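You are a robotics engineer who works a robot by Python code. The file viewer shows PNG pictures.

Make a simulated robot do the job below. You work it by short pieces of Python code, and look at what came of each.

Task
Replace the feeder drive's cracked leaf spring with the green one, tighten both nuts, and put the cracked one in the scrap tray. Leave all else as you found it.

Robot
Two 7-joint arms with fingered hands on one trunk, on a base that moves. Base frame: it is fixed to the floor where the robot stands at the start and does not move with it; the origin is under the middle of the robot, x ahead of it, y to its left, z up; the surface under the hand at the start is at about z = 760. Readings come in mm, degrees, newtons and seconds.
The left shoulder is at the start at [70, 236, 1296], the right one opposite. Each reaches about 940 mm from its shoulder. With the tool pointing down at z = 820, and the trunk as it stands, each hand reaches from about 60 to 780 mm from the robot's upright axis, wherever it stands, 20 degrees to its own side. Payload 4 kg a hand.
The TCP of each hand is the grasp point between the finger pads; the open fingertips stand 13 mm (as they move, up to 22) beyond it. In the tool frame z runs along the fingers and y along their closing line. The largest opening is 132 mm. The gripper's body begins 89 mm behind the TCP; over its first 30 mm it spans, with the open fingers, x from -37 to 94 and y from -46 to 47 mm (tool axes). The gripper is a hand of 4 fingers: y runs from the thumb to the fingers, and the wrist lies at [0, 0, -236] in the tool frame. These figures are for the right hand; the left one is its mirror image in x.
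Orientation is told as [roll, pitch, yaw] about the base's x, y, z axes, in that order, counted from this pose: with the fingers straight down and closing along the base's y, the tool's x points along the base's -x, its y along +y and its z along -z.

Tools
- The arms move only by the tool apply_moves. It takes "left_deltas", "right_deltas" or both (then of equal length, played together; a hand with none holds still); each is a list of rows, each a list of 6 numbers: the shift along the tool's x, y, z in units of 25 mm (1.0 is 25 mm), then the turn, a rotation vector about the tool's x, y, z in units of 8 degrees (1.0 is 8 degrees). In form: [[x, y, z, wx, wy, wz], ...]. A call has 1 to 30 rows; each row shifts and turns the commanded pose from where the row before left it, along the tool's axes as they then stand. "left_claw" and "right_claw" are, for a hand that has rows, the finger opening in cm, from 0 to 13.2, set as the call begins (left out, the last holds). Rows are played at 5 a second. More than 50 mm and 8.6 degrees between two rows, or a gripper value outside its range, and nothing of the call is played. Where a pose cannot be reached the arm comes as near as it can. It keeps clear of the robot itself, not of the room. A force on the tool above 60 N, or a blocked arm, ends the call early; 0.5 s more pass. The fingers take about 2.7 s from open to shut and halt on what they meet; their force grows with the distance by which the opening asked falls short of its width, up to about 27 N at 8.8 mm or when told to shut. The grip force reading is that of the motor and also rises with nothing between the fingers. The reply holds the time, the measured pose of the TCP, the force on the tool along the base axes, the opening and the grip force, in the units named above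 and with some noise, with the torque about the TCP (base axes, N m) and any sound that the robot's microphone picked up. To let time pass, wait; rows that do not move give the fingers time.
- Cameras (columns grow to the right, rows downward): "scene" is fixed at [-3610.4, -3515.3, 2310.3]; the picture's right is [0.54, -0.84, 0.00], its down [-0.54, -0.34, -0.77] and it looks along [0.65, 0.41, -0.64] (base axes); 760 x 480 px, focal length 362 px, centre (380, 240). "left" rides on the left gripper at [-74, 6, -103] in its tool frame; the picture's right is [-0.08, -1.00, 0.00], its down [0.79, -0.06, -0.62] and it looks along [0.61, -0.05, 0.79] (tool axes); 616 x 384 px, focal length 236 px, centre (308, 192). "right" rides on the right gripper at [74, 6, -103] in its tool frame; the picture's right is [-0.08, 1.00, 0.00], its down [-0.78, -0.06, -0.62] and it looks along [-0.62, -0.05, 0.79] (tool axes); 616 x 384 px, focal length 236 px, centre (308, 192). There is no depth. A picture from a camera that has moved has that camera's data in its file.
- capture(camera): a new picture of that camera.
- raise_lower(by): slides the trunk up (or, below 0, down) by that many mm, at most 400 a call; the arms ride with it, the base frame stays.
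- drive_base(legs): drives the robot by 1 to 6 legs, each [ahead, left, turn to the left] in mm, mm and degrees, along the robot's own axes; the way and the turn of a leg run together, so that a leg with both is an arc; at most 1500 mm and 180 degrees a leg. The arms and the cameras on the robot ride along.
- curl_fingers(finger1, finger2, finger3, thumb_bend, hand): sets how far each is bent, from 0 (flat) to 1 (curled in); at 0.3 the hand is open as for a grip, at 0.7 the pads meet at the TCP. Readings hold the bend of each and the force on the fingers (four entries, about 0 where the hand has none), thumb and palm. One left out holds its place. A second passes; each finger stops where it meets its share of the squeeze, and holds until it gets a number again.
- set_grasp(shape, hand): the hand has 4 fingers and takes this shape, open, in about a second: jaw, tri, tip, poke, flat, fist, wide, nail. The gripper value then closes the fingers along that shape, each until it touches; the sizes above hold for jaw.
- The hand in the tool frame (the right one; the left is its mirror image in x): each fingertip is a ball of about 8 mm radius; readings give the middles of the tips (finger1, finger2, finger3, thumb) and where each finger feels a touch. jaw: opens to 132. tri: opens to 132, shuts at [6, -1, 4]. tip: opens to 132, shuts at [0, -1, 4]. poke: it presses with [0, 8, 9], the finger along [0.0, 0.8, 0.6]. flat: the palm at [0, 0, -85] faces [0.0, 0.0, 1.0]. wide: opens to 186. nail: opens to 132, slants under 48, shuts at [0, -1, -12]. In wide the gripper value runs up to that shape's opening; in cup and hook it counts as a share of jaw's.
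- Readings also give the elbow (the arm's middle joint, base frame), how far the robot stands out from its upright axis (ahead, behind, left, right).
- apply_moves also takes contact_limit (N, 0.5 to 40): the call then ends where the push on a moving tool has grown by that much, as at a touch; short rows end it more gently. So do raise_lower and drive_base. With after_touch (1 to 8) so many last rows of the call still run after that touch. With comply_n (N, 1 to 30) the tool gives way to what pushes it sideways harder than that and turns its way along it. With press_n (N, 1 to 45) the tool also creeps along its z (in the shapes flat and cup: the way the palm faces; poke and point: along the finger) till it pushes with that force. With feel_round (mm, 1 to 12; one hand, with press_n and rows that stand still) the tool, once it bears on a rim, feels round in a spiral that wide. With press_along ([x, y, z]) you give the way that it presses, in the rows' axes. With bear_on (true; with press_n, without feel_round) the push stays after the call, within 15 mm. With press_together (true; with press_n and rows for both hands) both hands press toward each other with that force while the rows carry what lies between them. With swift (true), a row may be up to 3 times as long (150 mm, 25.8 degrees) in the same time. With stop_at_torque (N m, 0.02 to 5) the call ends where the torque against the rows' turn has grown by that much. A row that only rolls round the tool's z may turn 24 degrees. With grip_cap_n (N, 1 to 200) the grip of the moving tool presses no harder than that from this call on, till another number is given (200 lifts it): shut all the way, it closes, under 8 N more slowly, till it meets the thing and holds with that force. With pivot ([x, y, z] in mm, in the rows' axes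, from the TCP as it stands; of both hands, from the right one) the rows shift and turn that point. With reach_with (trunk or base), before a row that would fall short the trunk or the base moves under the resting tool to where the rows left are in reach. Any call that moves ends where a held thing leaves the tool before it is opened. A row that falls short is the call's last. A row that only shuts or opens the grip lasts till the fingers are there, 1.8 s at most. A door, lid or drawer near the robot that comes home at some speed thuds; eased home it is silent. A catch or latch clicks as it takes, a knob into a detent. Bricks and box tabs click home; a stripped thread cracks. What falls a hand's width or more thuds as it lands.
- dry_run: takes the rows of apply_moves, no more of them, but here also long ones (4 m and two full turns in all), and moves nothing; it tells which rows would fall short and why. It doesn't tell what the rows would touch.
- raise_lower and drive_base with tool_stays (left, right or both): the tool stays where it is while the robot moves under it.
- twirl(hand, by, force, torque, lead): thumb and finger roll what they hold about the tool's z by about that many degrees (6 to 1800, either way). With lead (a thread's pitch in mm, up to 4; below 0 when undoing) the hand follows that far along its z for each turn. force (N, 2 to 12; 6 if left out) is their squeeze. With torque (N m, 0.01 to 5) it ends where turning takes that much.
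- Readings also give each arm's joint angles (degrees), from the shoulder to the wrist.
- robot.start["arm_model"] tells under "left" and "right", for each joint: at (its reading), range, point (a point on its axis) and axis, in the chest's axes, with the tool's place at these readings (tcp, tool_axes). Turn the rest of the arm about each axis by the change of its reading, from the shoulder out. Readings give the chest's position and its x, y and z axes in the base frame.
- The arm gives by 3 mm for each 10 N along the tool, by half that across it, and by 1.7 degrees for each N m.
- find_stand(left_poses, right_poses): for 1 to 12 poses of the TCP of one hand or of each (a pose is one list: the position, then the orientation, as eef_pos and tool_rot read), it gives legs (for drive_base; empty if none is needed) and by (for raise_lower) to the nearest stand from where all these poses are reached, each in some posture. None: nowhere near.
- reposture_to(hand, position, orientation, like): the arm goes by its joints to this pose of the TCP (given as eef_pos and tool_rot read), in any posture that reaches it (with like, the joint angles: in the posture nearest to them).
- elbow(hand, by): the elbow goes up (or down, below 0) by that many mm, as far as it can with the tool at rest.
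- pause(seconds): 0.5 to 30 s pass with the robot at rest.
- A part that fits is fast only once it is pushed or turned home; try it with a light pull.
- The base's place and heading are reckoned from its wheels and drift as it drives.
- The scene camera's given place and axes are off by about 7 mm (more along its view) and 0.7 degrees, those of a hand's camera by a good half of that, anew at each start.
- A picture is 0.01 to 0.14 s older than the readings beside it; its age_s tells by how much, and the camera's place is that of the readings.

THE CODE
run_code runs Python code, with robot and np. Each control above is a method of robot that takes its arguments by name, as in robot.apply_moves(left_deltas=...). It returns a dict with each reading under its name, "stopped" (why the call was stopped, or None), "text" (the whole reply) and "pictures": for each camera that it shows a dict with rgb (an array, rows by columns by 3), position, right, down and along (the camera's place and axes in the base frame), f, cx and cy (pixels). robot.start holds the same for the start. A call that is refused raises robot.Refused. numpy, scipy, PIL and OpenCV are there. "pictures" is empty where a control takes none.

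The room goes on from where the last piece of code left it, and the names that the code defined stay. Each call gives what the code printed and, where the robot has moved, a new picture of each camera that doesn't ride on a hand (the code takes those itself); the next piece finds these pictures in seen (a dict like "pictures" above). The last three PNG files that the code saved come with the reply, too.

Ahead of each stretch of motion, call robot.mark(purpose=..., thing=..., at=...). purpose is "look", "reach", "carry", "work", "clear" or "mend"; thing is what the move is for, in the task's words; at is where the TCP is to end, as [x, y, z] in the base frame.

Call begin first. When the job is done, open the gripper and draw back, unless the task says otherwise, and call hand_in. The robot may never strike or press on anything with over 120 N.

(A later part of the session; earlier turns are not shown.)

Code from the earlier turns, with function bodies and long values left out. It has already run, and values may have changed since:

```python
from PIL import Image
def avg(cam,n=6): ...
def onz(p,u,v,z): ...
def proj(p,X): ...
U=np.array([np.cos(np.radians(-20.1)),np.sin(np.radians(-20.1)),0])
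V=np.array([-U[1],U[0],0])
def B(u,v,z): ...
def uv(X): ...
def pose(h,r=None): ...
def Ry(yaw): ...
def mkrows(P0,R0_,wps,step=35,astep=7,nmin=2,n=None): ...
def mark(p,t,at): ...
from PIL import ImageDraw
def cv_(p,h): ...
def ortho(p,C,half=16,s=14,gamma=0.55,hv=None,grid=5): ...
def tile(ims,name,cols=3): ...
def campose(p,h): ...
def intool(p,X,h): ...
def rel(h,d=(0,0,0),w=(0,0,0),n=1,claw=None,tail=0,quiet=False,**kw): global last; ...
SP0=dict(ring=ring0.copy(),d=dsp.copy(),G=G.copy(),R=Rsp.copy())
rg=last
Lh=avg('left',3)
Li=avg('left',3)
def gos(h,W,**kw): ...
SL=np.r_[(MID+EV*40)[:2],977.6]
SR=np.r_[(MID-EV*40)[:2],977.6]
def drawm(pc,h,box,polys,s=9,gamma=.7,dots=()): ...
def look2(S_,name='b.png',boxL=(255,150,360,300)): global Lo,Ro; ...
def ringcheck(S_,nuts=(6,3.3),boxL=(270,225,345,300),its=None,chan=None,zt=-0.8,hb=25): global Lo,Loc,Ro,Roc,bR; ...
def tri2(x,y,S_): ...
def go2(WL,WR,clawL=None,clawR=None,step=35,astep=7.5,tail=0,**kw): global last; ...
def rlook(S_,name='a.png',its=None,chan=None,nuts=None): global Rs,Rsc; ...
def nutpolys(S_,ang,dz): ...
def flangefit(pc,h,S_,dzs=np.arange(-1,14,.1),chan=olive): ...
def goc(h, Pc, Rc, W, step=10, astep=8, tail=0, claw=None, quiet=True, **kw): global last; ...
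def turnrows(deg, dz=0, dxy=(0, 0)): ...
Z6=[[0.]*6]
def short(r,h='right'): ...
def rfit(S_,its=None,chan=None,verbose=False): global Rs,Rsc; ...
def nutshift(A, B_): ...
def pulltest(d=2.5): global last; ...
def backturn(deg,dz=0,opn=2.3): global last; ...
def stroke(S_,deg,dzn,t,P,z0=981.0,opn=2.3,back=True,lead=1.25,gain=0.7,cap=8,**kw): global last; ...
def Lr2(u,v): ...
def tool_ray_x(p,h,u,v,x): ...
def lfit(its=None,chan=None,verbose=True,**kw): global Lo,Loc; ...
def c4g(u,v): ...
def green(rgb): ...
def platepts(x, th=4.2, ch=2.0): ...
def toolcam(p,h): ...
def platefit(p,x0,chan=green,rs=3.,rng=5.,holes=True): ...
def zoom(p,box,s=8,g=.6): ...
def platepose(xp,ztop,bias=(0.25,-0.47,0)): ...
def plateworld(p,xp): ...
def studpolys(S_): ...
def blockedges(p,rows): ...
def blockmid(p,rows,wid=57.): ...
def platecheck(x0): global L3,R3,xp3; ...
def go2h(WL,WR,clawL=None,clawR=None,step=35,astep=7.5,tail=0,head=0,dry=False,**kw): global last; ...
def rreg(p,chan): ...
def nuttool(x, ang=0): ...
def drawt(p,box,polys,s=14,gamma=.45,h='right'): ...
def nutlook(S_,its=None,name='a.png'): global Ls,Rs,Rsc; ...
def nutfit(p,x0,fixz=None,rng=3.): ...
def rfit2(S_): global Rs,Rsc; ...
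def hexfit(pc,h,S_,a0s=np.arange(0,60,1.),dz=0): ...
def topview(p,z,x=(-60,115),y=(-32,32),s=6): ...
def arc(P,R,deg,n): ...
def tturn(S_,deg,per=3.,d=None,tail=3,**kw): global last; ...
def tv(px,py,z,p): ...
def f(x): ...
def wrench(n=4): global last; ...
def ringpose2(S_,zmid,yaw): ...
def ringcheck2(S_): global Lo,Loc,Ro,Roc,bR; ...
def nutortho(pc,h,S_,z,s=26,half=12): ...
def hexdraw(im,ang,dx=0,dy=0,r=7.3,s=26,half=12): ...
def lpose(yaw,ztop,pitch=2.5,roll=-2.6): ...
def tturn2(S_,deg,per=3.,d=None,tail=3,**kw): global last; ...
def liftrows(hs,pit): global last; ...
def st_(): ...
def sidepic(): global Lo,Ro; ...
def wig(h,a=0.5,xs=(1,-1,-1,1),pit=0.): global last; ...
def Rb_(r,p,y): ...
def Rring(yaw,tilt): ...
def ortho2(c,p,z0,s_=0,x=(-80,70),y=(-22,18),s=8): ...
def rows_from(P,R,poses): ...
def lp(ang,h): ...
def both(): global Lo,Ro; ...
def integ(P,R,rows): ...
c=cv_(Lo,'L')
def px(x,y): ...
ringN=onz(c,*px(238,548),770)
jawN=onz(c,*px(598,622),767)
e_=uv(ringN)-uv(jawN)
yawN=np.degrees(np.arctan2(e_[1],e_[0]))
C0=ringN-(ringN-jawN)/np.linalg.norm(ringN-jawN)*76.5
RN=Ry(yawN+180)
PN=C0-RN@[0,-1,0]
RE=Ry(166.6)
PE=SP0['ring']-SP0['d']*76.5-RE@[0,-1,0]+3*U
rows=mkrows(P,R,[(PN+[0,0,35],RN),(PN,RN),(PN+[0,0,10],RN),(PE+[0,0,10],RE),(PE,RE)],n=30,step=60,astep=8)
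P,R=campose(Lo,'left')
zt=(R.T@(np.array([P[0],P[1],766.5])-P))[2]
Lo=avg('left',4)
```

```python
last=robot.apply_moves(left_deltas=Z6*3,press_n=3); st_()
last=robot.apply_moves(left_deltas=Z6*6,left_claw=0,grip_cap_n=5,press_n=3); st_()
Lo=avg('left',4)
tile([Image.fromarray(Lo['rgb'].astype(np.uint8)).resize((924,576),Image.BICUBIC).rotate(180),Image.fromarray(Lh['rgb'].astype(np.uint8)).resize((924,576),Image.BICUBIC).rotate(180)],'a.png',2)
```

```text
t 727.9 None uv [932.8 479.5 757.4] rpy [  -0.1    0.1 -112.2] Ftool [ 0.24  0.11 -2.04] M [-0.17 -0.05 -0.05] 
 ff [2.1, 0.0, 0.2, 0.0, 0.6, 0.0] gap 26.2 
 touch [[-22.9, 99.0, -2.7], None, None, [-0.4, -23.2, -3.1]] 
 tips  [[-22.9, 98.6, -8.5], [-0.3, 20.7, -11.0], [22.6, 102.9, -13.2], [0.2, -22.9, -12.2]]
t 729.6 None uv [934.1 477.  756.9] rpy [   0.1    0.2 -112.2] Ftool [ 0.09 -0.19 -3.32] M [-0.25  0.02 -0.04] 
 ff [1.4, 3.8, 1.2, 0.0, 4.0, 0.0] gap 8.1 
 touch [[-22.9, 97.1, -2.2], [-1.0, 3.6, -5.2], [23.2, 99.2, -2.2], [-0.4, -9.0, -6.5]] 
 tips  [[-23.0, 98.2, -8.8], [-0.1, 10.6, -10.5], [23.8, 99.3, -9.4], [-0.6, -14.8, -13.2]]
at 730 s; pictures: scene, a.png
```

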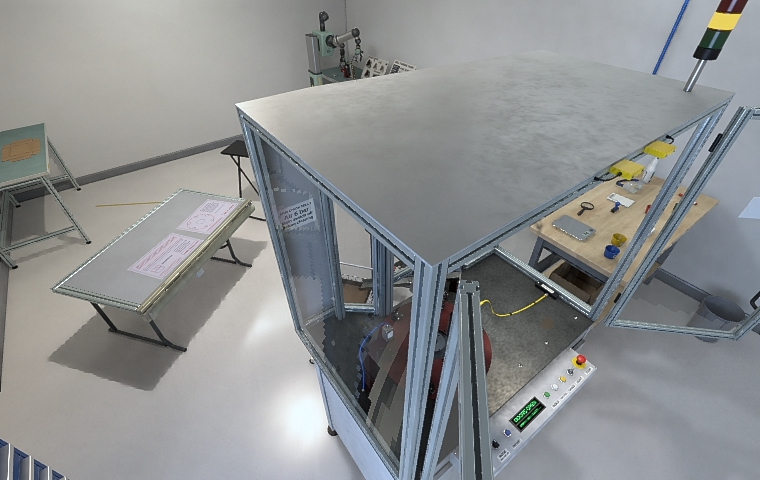

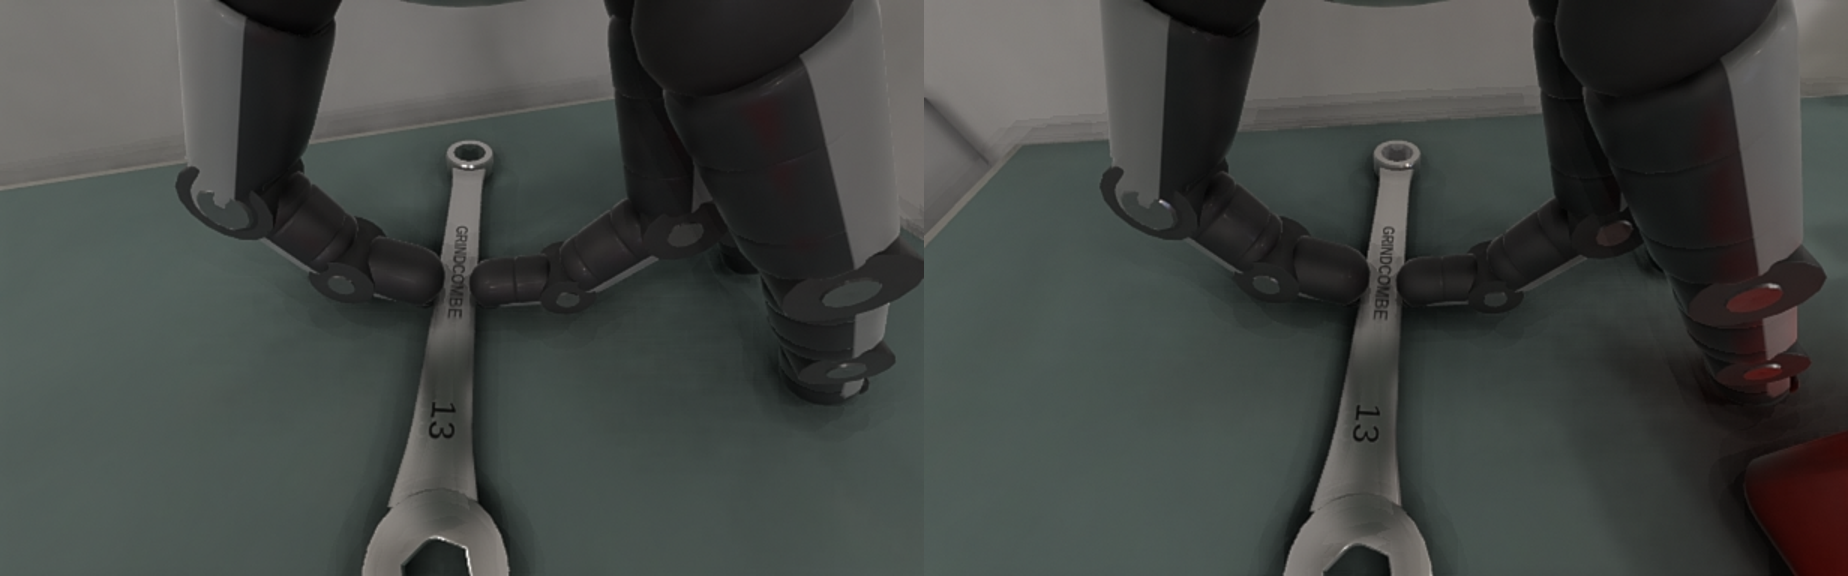

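```python
ct=toolcam(Lo,'left')
def px15(x,y): return (616-x/1.5,384-y/1.5)
rT=onz(ct,*px15(470,152),-13.); jT=onz(ct,*px15(438,535),-10.); print(rT,jT)
dT=(rT-jT); dT[2]=0; dT/=np.linalg.norm(dT)
dw=Ry(166.6)@dT; ang=np.degrees(np.arctan2(SP0['d'][1],SP0['d'][0])-np.arctan2(dw[1],dw[0])); RE=Ry(166.6+ang)
PE=SP0['ring']-RE@[rT[0],rT[1],0]+3*U; PE[2]=757.5; print(ang,uv(PE),'finger3 at',uv(PE+RE@[-23,103,-10]))
P,R=pose('left')
mark('carry','spanner back to its place on the bench',PE)
rows=rows_from(P,R,[(P+[0,0,6],R),(P+[0,0,14],R)])+mkrows(P+[0,0,14],R,[((P+PE)/2+[0,0,22],Ry(207)),(PE+[0,0,17],RE)],step=20,astep=7)+Z6
t=robot.dry_run(left_deltas=rows)['text']; print(len(rows),t)
if 'every row is in reach' in t:
    last=robot.apply_moves(left_deltas=rows); st_()
Lo=avg('left',4)
tile([Image.fromarray(Lo['rgb'].astype(np.uint8)).resize((924,576),Image.BICUBIC).rotate(180),Image.fromarray(Li['rgb'].astype(np.uint8)).resize((924,576),Image.BICUBIC).rotate(180)],'a.png',2)
```

```text
[ 75.63  -3.92 -13.  ] [-66.99  -0.7  -10.  ]
-1.258540603866722 [997.44 423.13 757.5 ] finger3 at [949.13 329.3  767.5 ]
19 every row is in reach
left fingertips at the last pose, as now bent (base frame): [[1008.0, -11.0, 783.0], [1076.0, 49.0, 784.0], [1045.0, -37.0, 782.0], [1090.0, 70.0, 786.0]]
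t 733.6 None uv [997.  425.2 772.2] rpy [  0.3  -0.1 165.8] Ftool [0.56 0.1  0.5 ] M [ 0.01  0.01 -0.01] 
 ff [0.0, 5.3, 0.0, 0.1, 6.7, 0.0] gap 5.2 
 touch [None, [0.3, 4.3, -5.0], None, [-0.8, -8.9, -4.1]] 
 tips  [[-23.2, 91.4, -3.1], [-0.1, 10.6, -10.5], [23.4, 92.2, -2.9], [-0.4, -14.9, -11.3]]
at 734 s; pictures: scene, a.png
```

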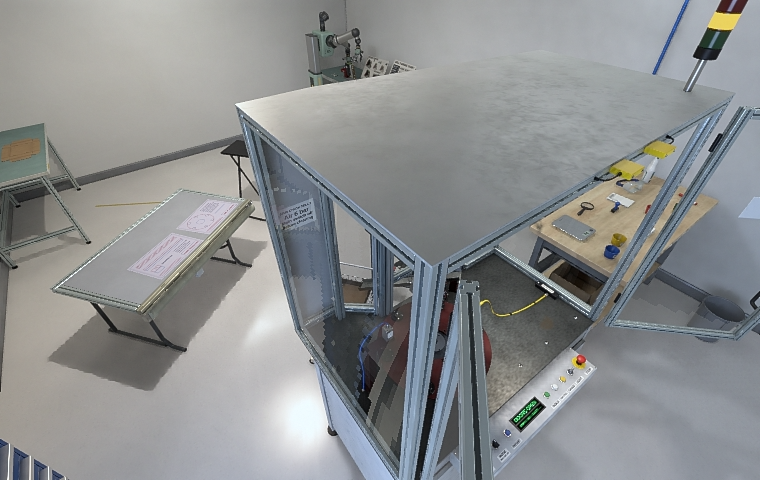

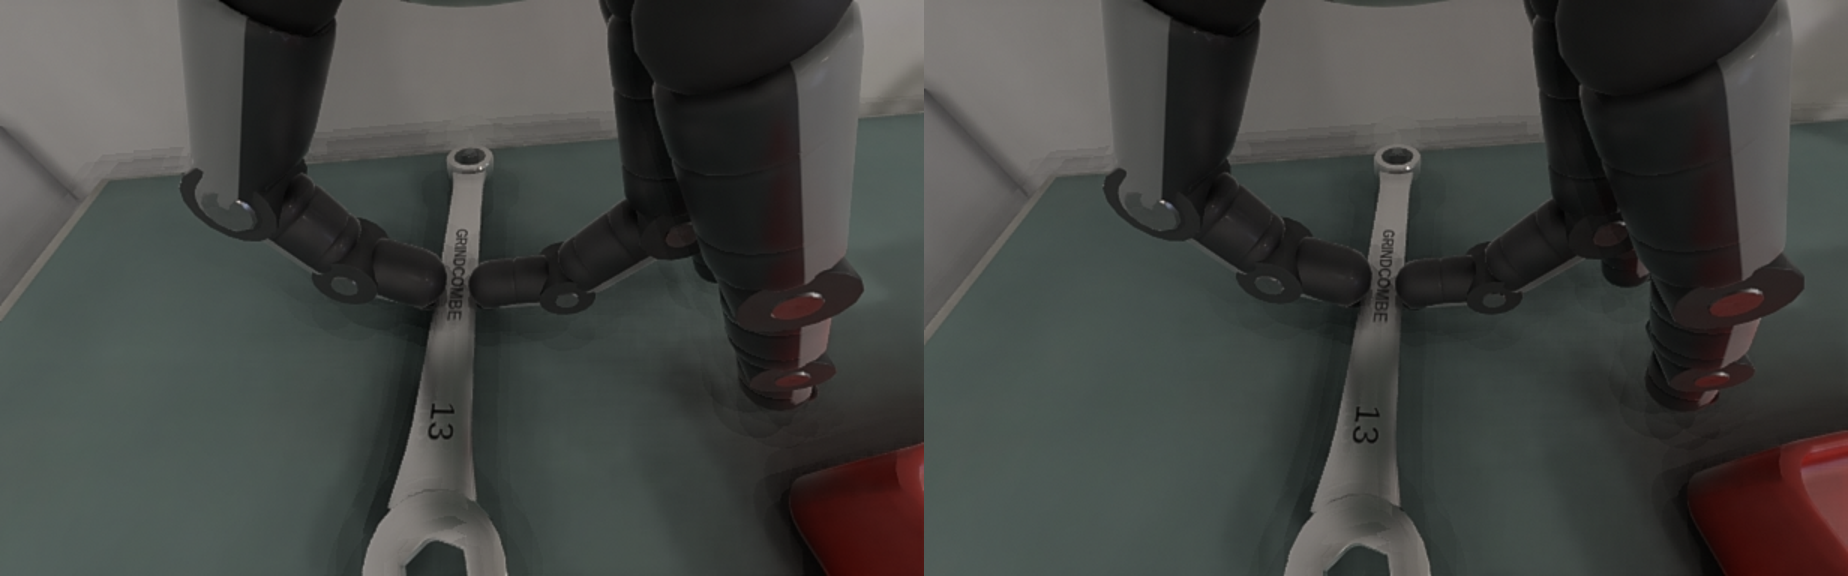

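```python
rel('left',d=(0,0,13),n=4,tail=1,quiet=True,contact_limit=6); st_()
P,R=pose('left')
mark('clear','spanner (let go and draw back)',B(790,400,930))
last=robot.apply_moves(left_deltas=Z6*4,left_claw=3.0); st_()
Lo=avg('left',4)
tile([Image.fromarray(Lo['rgb'].astype(np.uint8)).resize((924,576),Image.BICUBIC).rotate(180),Image.fromarray(Lh['rgb'].astype(np.uint8)).resize((924,576),Image.BICUBIC).rotate(180)],'a.png',2)
```

```text
t 735.1 None uv [996.2 424.4 761.4] rpy [  0.7  -0.2 165.9] Ftool [ 0.29 -0.78 -2.61] M [-0.3   0.   -0.14] 
 ff [2.4, 5.2, 1.2, 0.0, 6.4, 0.1] gap 5.2 
 touch [[-22.5, 92.0, 2.6], [-0.3, 4.5, -5.4], [23.2, 92.3, 3.8], [-1.2, -9.0, -4.0]] 
 tips  [[-22.6, 92.3, -2.8], [-0.1, 10.6, -10.5], [22.3, 91.7, -4.2], [-0.4, -14.9, -11.3]]
t 738.5 None uv [996.5 424.3 763.5] rpy [  0.4  -0.1 165.9] Ftool [-0.05  0.05 -0.32] M [0.01 0.02 0.  ] 
 ff [0.1, 0.0, 0.0, 0.0, 0.0, 0.0] gap 28.9 
 touch None 
 tips  [[-22.8, 102.7, -11.2], [-0.3, 23.0, -10.0], [23.4, 103.3, -12.2], [0.1, -24.8, -11.7]]
at 738 s; pictures: scene, a.png
```

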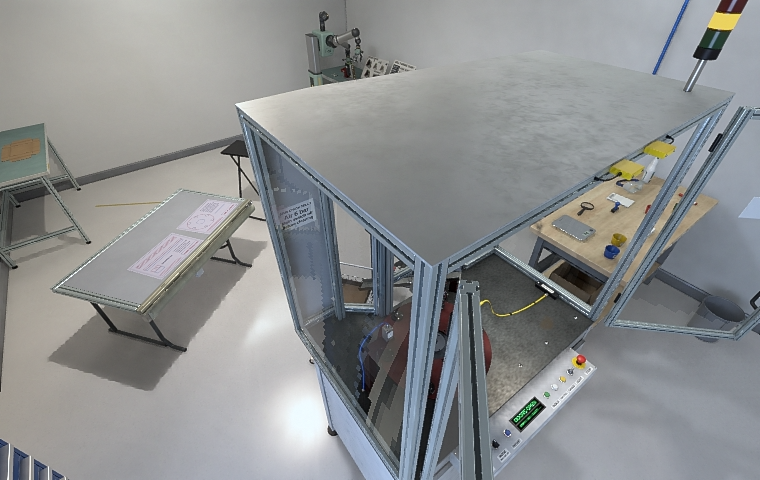

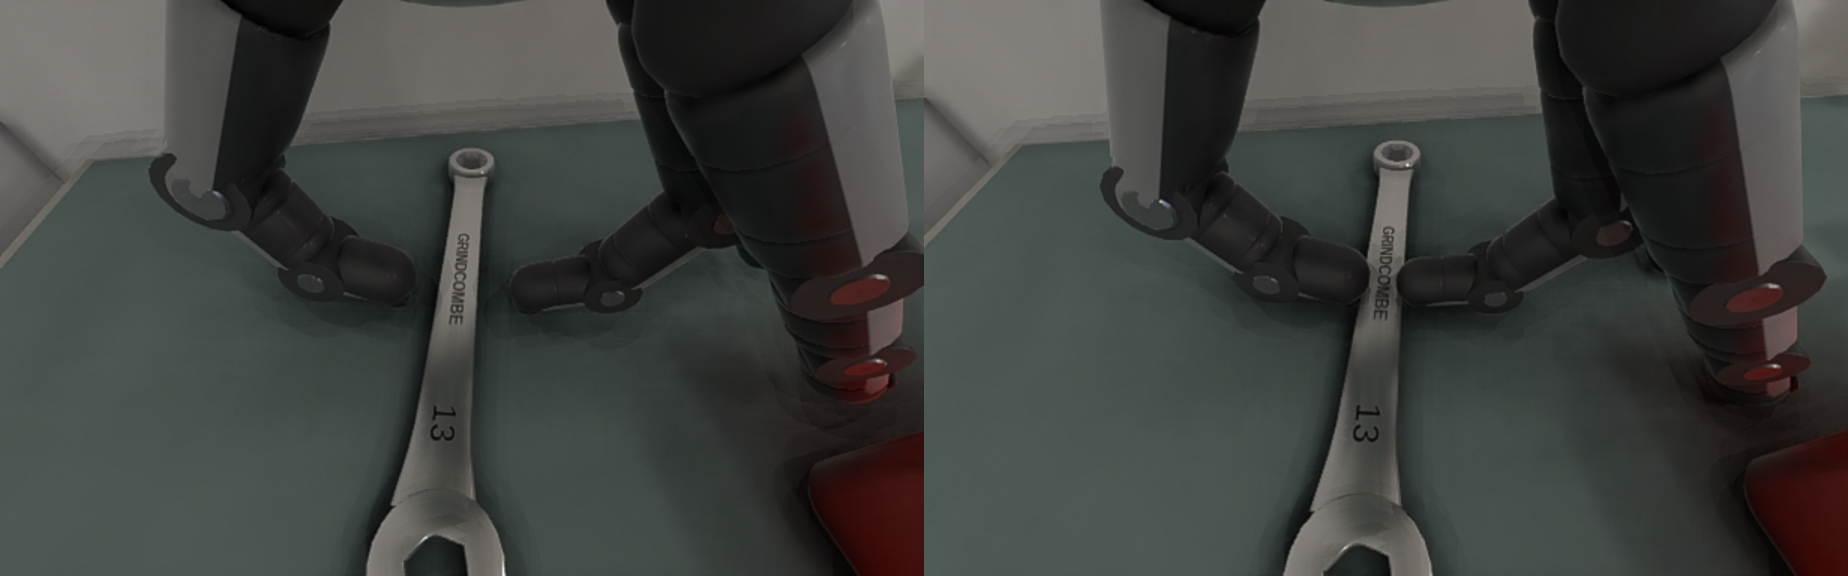

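```python
P,R=pose('left')
r=gos('left',[(P+[0,0,70],R),(B(905,415,895),Ry(160)),(B(790,400,930),Ry(150))],tail=1,quiet=True,grip_cap_n=200); st_()
Lo=avg('left',4); Ro=avg('right',6)
c=cv_(Lo,'L'); im=Image.fromarray(Lo['rgb'].astype(np.uint8)).resize((1232,768),Image.BICUBIC); d=ImageDraw.Draw(im)
for X in (SP0['ring']+[0,0,4],SP0['ring']-SP0['d']*145):
    q=proj(c,X)*2; d.ellipse([q[0]-3,q[1]-3,q[0]+3,q[1]+3],outline=(255,0,0))
im.rotate(180).save('a.png')
a=proj(cv_(Ro,'R'),(SR+SL)/2).astype(int)
drawm(Ro,'right',(a[0]-75,a[1]-55,a[0]+55,a[1]+40),[],10).save('e.png')
```

```text
t 742.0 None uv [788.8 401.7 925.5] rpy [ -0.1  -0.1 149.9] Ftool [ 0.23 -0.59  0.4 ] M [-0.02 -0.01  0.02] 
 ff [0.0, 0.0, 0.1, 0.1, 0.0, 0.0] gap 28.9 
 touch None 
 tips  [[-22.8, 102.7, -11.2], [-0.3, 23.0, -10.0], [23.4, 103.3, -12.2], [0.1, -24.8, -11.7]]
at 742 s; pictures: scene, a.png, e.png
```

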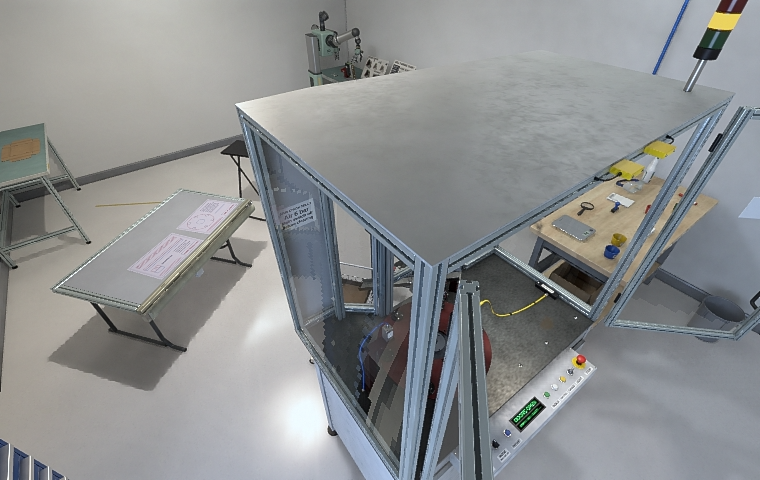

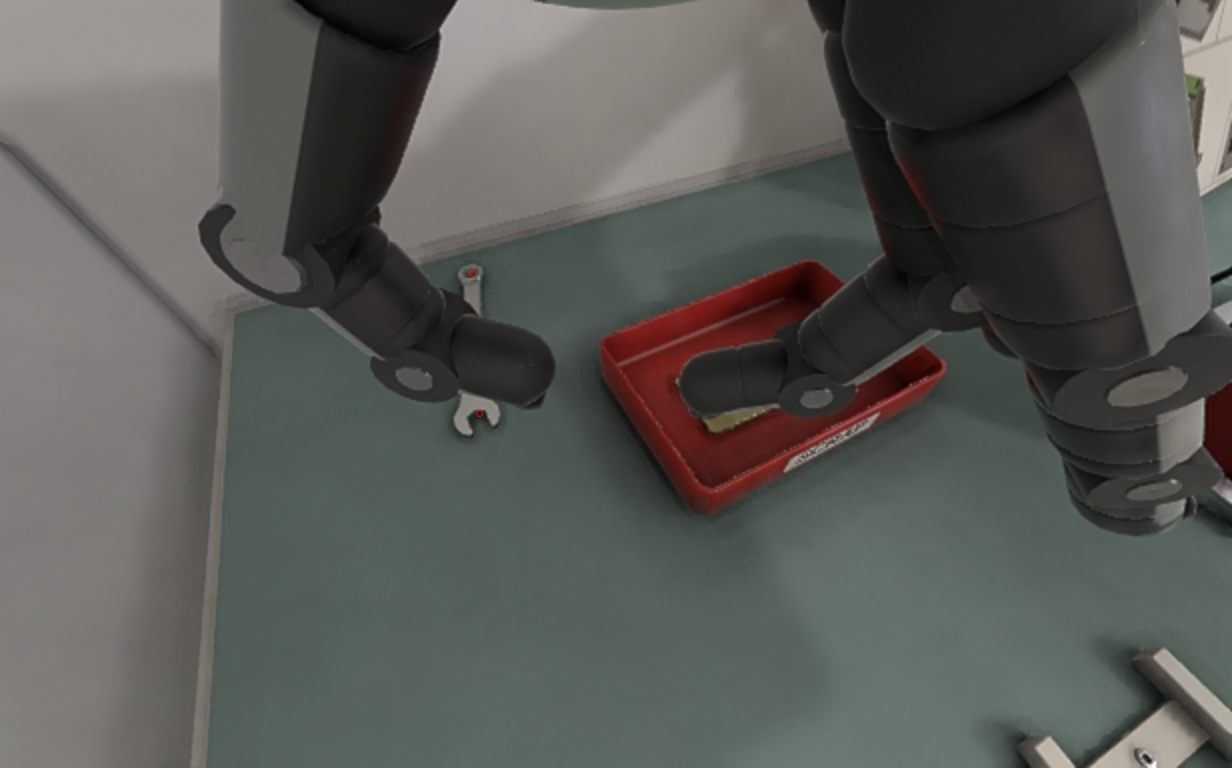

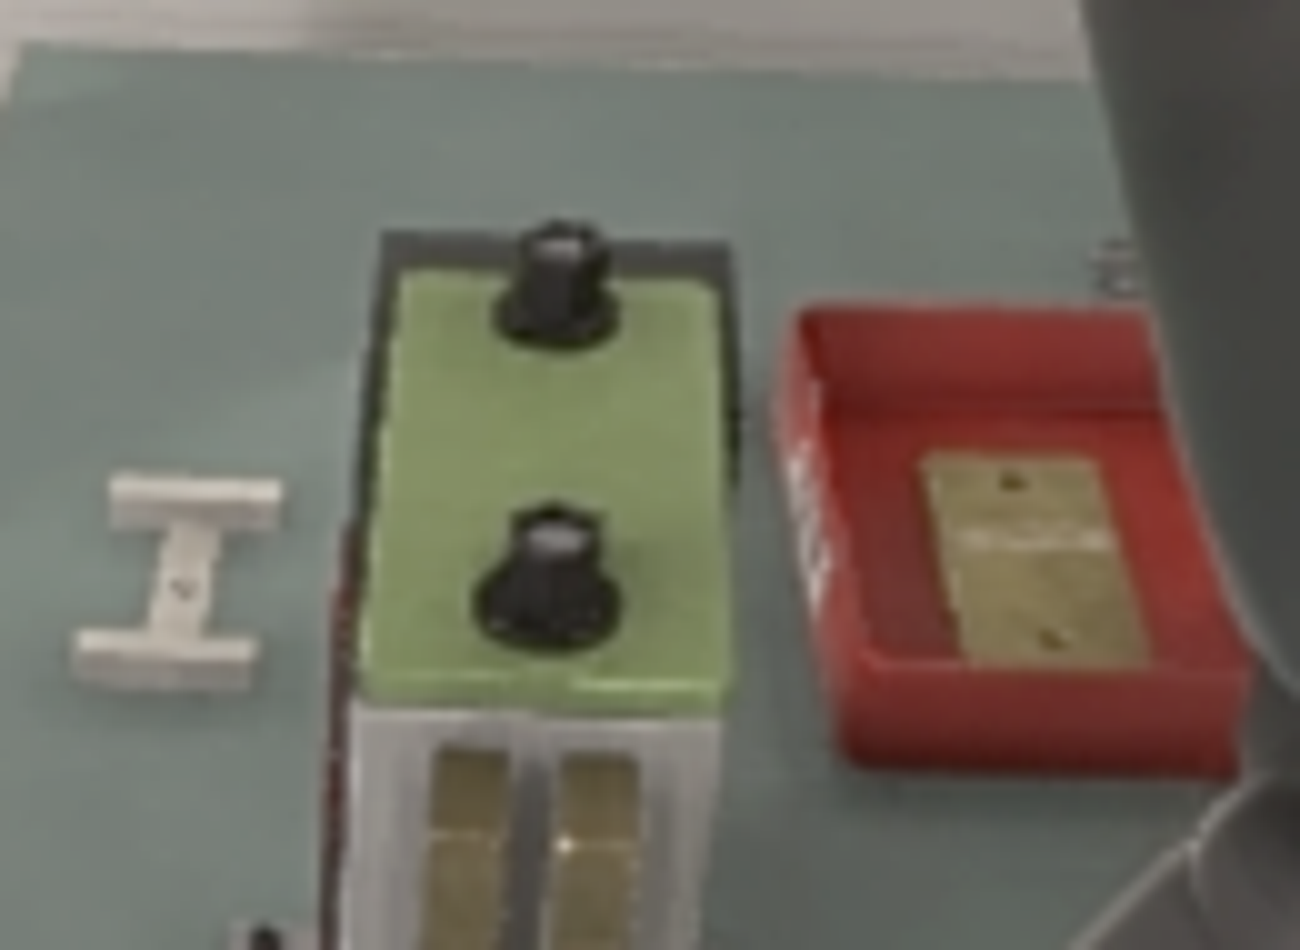

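Request:
hand_in()

```text
Handed in.
```

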